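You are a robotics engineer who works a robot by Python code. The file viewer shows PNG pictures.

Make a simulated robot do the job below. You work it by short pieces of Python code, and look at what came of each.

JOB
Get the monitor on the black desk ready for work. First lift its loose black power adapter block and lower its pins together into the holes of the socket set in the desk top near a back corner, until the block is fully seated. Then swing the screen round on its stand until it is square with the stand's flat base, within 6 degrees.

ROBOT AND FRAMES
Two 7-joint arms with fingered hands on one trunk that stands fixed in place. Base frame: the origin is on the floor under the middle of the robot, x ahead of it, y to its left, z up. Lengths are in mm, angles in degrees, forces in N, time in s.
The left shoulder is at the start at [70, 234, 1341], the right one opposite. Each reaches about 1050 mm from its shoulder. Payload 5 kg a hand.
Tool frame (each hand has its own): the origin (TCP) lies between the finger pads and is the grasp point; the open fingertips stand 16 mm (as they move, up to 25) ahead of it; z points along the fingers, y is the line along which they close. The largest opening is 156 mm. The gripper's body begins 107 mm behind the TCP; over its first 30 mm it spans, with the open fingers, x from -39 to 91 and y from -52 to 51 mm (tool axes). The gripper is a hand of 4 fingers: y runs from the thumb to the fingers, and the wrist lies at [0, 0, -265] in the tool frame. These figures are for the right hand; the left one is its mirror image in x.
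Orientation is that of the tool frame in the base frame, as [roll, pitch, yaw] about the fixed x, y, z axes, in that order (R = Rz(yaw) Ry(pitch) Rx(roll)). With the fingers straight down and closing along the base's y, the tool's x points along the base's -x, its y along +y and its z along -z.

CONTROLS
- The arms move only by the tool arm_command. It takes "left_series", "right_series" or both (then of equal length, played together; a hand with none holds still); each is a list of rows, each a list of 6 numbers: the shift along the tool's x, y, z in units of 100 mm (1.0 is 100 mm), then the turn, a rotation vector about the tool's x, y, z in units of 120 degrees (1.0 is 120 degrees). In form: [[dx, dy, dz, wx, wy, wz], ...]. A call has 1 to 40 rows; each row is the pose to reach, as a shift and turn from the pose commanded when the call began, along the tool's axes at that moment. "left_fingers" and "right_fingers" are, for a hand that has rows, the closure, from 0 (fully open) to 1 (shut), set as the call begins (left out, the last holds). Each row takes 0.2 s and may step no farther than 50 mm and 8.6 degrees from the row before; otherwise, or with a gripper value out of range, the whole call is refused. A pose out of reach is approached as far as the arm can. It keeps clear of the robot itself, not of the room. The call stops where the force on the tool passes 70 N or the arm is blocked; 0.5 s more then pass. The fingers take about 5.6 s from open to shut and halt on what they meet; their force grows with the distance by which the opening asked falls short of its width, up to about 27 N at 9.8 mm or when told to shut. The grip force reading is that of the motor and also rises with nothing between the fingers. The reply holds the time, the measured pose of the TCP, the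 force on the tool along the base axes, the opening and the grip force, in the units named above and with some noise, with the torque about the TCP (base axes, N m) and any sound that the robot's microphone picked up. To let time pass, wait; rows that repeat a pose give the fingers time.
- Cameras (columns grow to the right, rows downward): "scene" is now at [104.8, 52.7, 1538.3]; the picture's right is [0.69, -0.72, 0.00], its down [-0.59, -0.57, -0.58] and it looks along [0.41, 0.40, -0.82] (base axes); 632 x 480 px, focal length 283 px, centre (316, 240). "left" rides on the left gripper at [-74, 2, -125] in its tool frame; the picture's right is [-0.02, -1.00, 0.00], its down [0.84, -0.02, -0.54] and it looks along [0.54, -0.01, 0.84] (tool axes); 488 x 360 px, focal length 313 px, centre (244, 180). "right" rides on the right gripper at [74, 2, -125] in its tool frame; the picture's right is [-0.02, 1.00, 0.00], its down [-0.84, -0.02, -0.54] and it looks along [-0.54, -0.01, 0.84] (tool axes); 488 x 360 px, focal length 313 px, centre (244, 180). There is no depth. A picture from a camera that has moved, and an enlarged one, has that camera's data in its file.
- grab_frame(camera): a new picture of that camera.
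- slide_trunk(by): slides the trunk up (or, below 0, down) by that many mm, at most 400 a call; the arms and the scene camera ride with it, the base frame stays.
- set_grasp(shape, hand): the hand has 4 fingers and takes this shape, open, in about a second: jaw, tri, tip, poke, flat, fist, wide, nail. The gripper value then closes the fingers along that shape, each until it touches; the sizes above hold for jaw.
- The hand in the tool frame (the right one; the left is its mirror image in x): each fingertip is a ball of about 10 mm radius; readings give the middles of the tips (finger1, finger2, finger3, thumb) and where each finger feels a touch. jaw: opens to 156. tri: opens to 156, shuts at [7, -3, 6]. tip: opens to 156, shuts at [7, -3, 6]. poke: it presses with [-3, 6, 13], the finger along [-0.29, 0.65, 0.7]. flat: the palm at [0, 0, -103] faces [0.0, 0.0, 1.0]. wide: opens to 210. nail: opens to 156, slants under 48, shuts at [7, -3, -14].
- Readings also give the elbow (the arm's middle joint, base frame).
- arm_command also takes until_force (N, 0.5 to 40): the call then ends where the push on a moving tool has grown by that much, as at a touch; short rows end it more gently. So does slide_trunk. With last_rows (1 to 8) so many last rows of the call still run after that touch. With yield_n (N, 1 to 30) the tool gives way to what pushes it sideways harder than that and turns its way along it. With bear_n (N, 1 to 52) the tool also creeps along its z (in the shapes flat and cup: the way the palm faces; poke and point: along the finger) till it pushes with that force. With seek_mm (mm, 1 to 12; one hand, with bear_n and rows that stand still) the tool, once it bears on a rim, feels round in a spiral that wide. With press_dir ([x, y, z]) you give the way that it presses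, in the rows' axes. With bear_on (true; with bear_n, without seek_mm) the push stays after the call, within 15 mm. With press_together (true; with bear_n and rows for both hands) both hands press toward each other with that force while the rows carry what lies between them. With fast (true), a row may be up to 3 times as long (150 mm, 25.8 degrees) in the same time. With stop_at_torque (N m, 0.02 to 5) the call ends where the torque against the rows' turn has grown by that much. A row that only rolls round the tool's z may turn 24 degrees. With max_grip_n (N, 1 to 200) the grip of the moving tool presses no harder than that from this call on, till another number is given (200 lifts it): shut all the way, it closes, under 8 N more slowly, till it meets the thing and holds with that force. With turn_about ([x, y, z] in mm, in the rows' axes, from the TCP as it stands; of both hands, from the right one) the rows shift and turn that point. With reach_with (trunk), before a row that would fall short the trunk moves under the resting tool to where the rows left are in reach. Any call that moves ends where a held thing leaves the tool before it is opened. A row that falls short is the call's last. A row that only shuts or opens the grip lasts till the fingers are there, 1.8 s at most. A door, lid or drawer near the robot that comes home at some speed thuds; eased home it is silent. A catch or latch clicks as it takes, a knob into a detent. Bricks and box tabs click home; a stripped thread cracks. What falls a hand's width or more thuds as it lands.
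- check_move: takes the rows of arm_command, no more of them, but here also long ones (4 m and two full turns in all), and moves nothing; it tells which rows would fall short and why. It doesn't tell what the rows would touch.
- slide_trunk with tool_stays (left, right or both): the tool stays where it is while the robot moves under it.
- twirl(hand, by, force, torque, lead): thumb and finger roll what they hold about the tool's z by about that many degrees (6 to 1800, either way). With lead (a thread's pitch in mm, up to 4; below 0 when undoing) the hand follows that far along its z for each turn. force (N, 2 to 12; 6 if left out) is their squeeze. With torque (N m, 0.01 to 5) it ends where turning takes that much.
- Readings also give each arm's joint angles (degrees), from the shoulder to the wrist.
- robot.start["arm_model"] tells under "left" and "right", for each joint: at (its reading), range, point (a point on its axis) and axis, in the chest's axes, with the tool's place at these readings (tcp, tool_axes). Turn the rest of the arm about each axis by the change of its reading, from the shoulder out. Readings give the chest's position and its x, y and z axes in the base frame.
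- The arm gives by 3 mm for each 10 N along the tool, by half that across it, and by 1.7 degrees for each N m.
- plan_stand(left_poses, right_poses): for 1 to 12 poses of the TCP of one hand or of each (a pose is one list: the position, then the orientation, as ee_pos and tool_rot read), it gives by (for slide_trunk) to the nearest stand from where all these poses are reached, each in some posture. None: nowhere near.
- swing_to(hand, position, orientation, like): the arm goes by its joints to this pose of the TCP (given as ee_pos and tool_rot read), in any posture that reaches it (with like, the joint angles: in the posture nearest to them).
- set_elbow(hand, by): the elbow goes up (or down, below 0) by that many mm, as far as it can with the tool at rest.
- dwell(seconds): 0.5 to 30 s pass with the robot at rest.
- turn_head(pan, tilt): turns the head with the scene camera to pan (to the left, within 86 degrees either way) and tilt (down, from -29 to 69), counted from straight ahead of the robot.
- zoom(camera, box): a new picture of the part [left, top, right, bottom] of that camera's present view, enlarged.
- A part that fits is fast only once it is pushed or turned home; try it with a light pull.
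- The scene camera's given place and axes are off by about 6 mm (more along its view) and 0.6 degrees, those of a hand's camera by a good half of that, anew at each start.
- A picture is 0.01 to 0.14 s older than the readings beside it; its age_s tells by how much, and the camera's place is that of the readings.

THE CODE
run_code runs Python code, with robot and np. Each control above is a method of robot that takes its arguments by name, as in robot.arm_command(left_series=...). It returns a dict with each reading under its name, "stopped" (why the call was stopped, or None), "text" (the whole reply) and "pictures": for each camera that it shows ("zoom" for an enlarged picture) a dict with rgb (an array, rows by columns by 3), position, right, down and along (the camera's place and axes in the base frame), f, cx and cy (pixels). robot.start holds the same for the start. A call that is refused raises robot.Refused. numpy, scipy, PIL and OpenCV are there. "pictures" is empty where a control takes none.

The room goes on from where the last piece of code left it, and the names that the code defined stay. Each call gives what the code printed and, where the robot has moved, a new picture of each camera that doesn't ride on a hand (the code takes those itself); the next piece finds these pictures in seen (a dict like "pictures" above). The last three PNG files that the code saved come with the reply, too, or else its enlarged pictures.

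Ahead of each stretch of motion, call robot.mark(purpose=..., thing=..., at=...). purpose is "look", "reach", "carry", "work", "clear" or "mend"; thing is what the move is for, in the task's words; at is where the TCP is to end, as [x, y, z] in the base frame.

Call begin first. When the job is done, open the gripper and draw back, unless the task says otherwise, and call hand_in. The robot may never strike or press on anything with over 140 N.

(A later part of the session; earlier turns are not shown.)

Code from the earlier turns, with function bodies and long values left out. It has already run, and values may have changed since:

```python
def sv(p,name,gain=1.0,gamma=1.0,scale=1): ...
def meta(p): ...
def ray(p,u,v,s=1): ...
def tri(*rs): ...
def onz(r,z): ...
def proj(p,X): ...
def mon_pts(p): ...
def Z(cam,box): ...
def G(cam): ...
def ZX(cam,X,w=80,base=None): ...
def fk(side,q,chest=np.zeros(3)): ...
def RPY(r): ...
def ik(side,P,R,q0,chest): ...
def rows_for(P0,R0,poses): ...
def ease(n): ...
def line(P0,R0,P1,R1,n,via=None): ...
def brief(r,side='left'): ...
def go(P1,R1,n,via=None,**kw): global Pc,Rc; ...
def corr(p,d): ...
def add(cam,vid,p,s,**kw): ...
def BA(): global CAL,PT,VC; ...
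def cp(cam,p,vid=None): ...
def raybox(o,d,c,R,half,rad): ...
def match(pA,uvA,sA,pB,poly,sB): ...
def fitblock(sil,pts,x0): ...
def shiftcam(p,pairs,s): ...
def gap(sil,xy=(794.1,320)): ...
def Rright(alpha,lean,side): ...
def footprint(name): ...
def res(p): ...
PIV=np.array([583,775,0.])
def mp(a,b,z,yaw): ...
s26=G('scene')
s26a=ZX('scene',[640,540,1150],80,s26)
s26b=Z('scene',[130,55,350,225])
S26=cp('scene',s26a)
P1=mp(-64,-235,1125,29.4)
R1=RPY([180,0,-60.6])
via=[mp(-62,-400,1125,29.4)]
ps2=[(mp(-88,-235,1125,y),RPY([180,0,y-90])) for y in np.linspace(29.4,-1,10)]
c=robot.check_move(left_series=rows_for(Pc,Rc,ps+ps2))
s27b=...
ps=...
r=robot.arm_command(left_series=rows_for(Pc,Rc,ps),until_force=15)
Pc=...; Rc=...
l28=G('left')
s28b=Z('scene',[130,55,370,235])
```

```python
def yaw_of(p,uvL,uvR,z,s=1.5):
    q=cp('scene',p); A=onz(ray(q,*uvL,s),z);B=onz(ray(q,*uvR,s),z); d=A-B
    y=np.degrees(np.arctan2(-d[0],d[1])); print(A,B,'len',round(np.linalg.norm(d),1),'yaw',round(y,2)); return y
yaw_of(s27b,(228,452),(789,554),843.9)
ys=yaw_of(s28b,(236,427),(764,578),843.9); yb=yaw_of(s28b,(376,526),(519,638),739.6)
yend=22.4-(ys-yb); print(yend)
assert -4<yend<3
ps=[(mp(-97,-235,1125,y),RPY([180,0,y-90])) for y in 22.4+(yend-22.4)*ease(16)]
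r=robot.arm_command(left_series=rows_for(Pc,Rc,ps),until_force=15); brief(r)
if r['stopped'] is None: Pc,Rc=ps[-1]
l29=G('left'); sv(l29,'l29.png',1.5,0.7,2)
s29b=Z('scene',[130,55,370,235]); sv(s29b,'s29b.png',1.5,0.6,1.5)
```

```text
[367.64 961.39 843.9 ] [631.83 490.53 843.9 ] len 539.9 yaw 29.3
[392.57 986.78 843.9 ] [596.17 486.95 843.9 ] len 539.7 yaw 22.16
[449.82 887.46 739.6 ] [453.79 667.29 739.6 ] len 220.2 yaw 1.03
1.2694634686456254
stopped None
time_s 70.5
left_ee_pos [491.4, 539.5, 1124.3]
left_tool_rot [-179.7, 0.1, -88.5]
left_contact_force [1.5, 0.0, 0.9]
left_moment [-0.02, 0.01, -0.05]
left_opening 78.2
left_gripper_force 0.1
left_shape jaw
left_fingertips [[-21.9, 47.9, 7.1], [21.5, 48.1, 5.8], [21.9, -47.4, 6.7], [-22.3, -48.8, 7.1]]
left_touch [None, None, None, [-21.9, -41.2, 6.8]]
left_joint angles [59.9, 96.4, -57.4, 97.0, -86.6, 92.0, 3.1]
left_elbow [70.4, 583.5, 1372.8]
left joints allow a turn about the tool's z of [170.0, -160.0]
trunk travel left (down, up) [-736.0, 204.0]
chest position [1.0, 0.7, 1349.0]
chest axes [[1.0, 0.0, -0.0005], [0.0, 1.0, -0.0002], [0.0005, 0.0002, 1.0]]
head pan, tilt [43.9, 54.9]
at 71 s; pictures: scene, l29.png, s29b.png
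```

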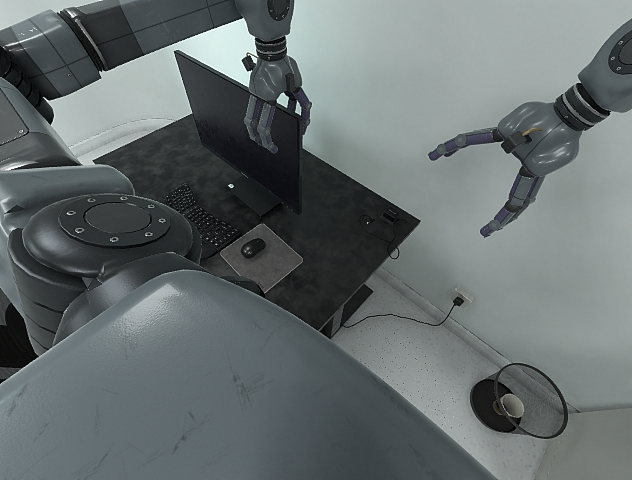

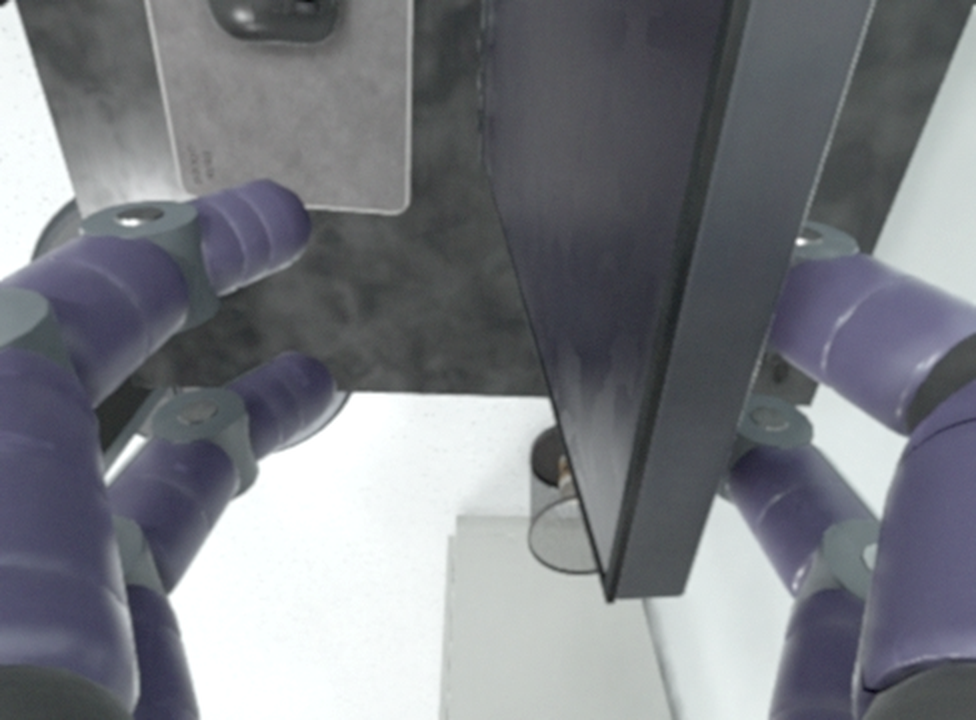

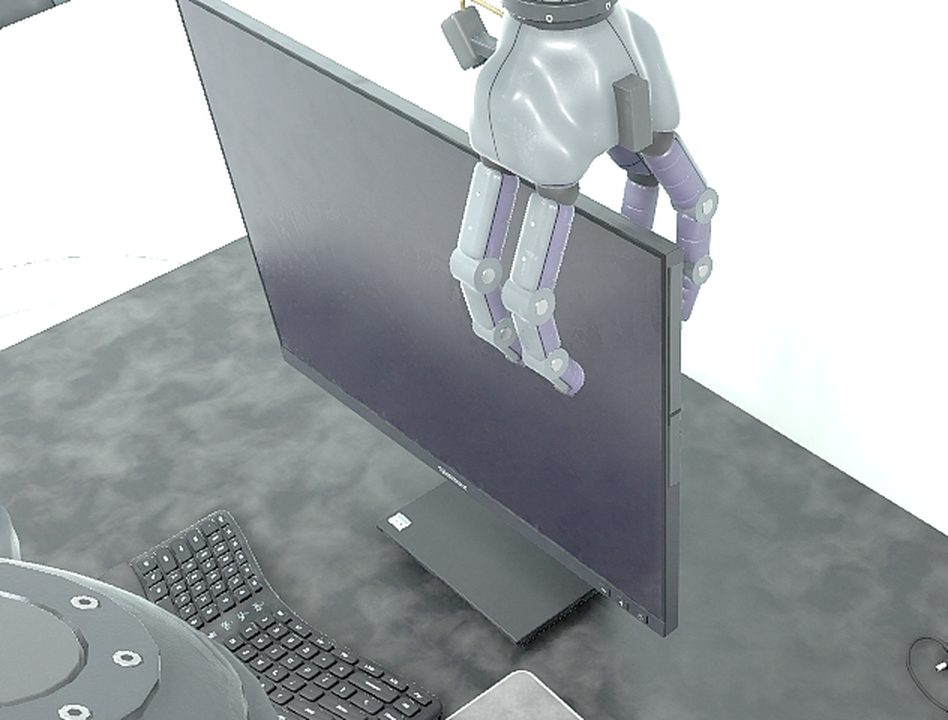

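```python
yaw_of(s29b,(283,358),(664,636),843.9)
s29c=Z('scene',[210,155,310,230]); sv(s29c,'s29c.png',2.5,0.6,1.5)
print(proj(cp('scene',s29c),[PT['b2'],PT['b1']])*1.5)
```

```text
[ 483.25 1044.59  843.9 ] [491.97 502.9  843.9 ] len 541.8 yaw 0.92
[[144.22 305.96]
 [486.32 588.4 ]]
at 71 s; pictures: s29c.png
```

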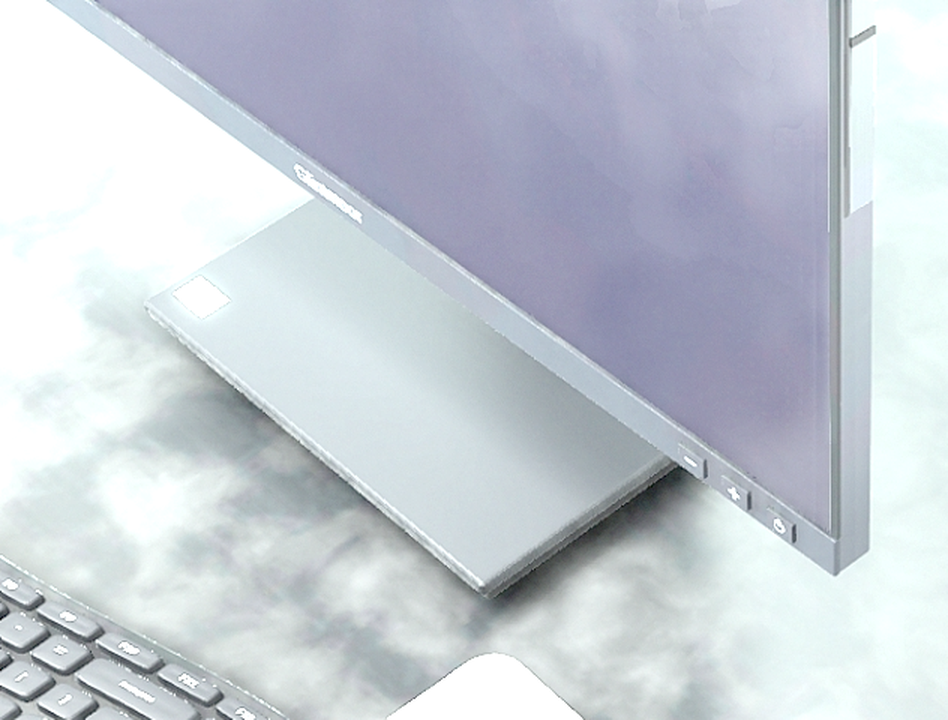

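```python
P1=np.array([505,385,1140.])
robot.mark(purpose='clear',thing='monitor screen',at=[505,385,1140])
r=go(P1,Rc,10,[Pc+[25,-10,0],Pc+[25,-80,10]],left_fingers=0.0); print(r['text'][-200:])
s30=G('scene')
s30b=Z('scene',[130,45,370,225]); sv(s30b,'s30b.png',1.5,0.6,1.5)
s30c=ZX('scene',[795,320,732],36,s30); sv(s30c,'s30c.png',2,0.7,1.5)
s30d=ZX('scene',[740,300,732],100,s30); sv(s30d,'s30d.png',2,0.7,1.5)
```

```text
stopped None
time_s 72.9
left_ee_pos [506.1, 384.5, 1138.7]
left_tool_rot [-179.8, 0.1, -88.9]
left_contact_force [0.1, -0.2, 0.8]
left_moment [-0.02, 0.0, -0.02]
left_opening 154.5
left_gripper_force 0.0
left_shape jaw
left_fingertips [[-22.1, 87.6, 5.8], [22.5, 87.4, 6.5], [22.6, -87.5, 5.5], [-22.7, -86.9, 5.8]]
left_joint angles [61.0, 83.9, -52.5, 108.0, -90.3, 99.0, 24.2]
left_elbow [138.6, 581.1, 1334.2]
left joints allow a turn about the tool's z of [190.0, -140.0]
trunk travel left (down, up) [-736.0, 204.0]
chest position [0.8, 0.6, 1349.0]
chest axes [[1.0, 0.0, -0.0003], [0.0, 1.0, -0.0001], [0.0003, 0.0001, 1.0]]
head pan, tilt [43.9, 54.9]
0.0, -140.0]
trunk travel left (down, up): [-736.0, 204.0]
chest position: [0.8, 0.6, 1349.0]
chest axes: [[1.0, 0.0, -0.0003], [0.0, 1.0, -0.0001], [0.0003, 0.0001, 1.0]]
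head pan, tilt: [43.9, 54.9]
at 73 s; pictures: scene, s30b.png, s30c.png, s30d.png
```

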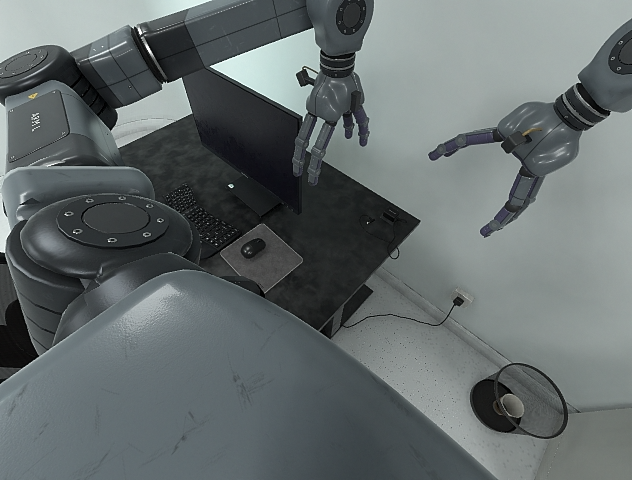

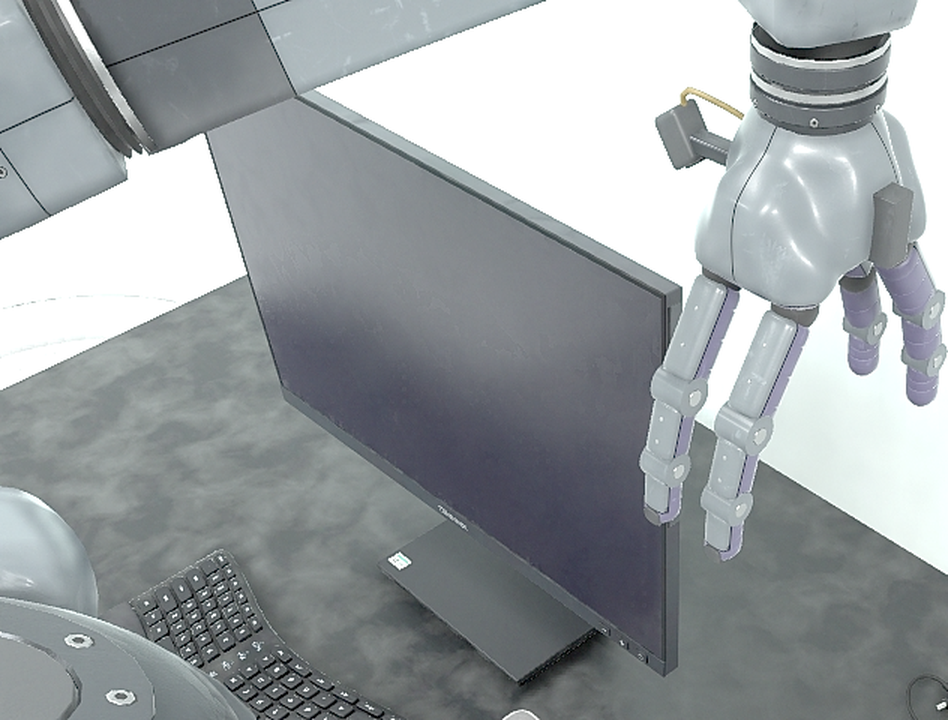

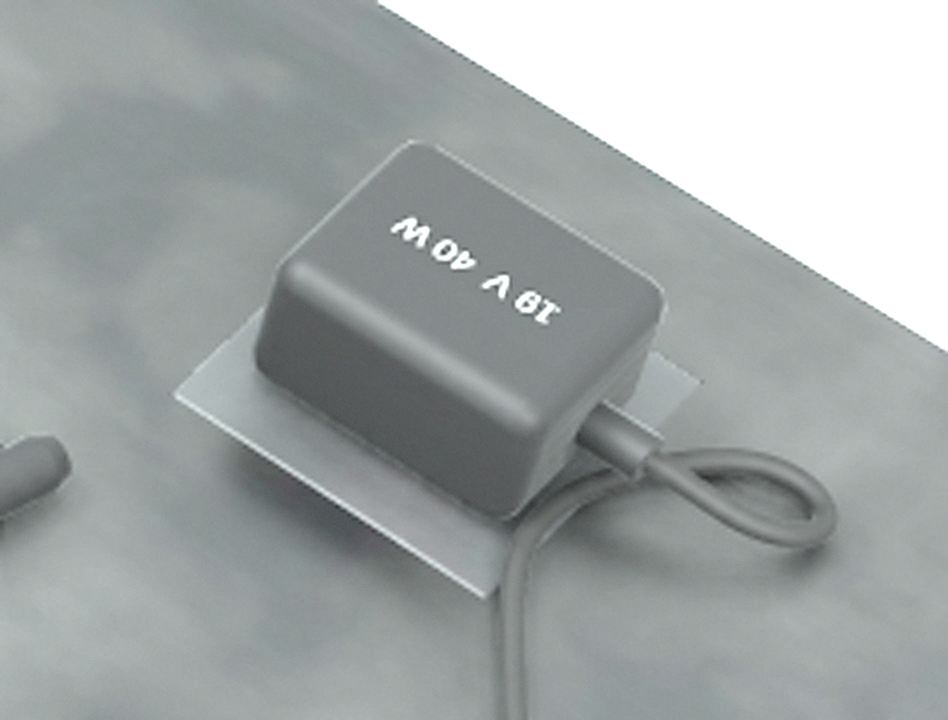

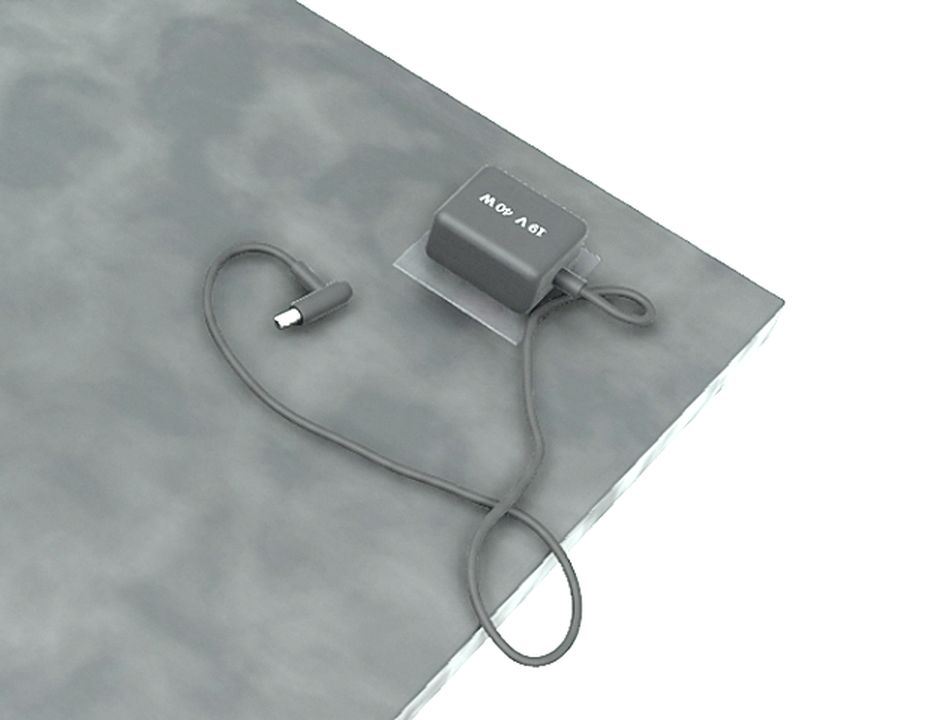

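```python
a=yaw_of(s30b,(283,397),(664,676),843.9); b=yaw_of(s29c,(144,306),(486,589),739.6); print('screen minus base',a-b)
S30=shiftcam(cp('scene',s30c),dict(sD=(173,394),sC=(485,598),sB=(702,381)),1.5)
gap([ray(S30,u+.5,v+.5,1.5) for u,v in [(266,379),(490,516),(430,143),(652,277),(667,308),(285,258),(400,146),(254,352),(525,507)]])
```

```text
[ 483.53 1045.57  843.9 ] [491.44 502.6  843.9 ] len 543.0 yaw 0.84
[450.52 888.44 739.6 ] [449.39 662.82 739.6 ] len 225.6 yaw -0.29
screen minus base 1.121610291670324
shift [-1.03 -0.47]
[794.1  319.63 736.59] gap 0.624502805901443 [ 0.45 -0.24 -0.1   0.24  0.13 -0.12  0.35  0.14  0.29 -0.01]
at 73 s; pictures: none, as the robot has not moved
```

Request:
hand_in()

```text
Handed in.
```

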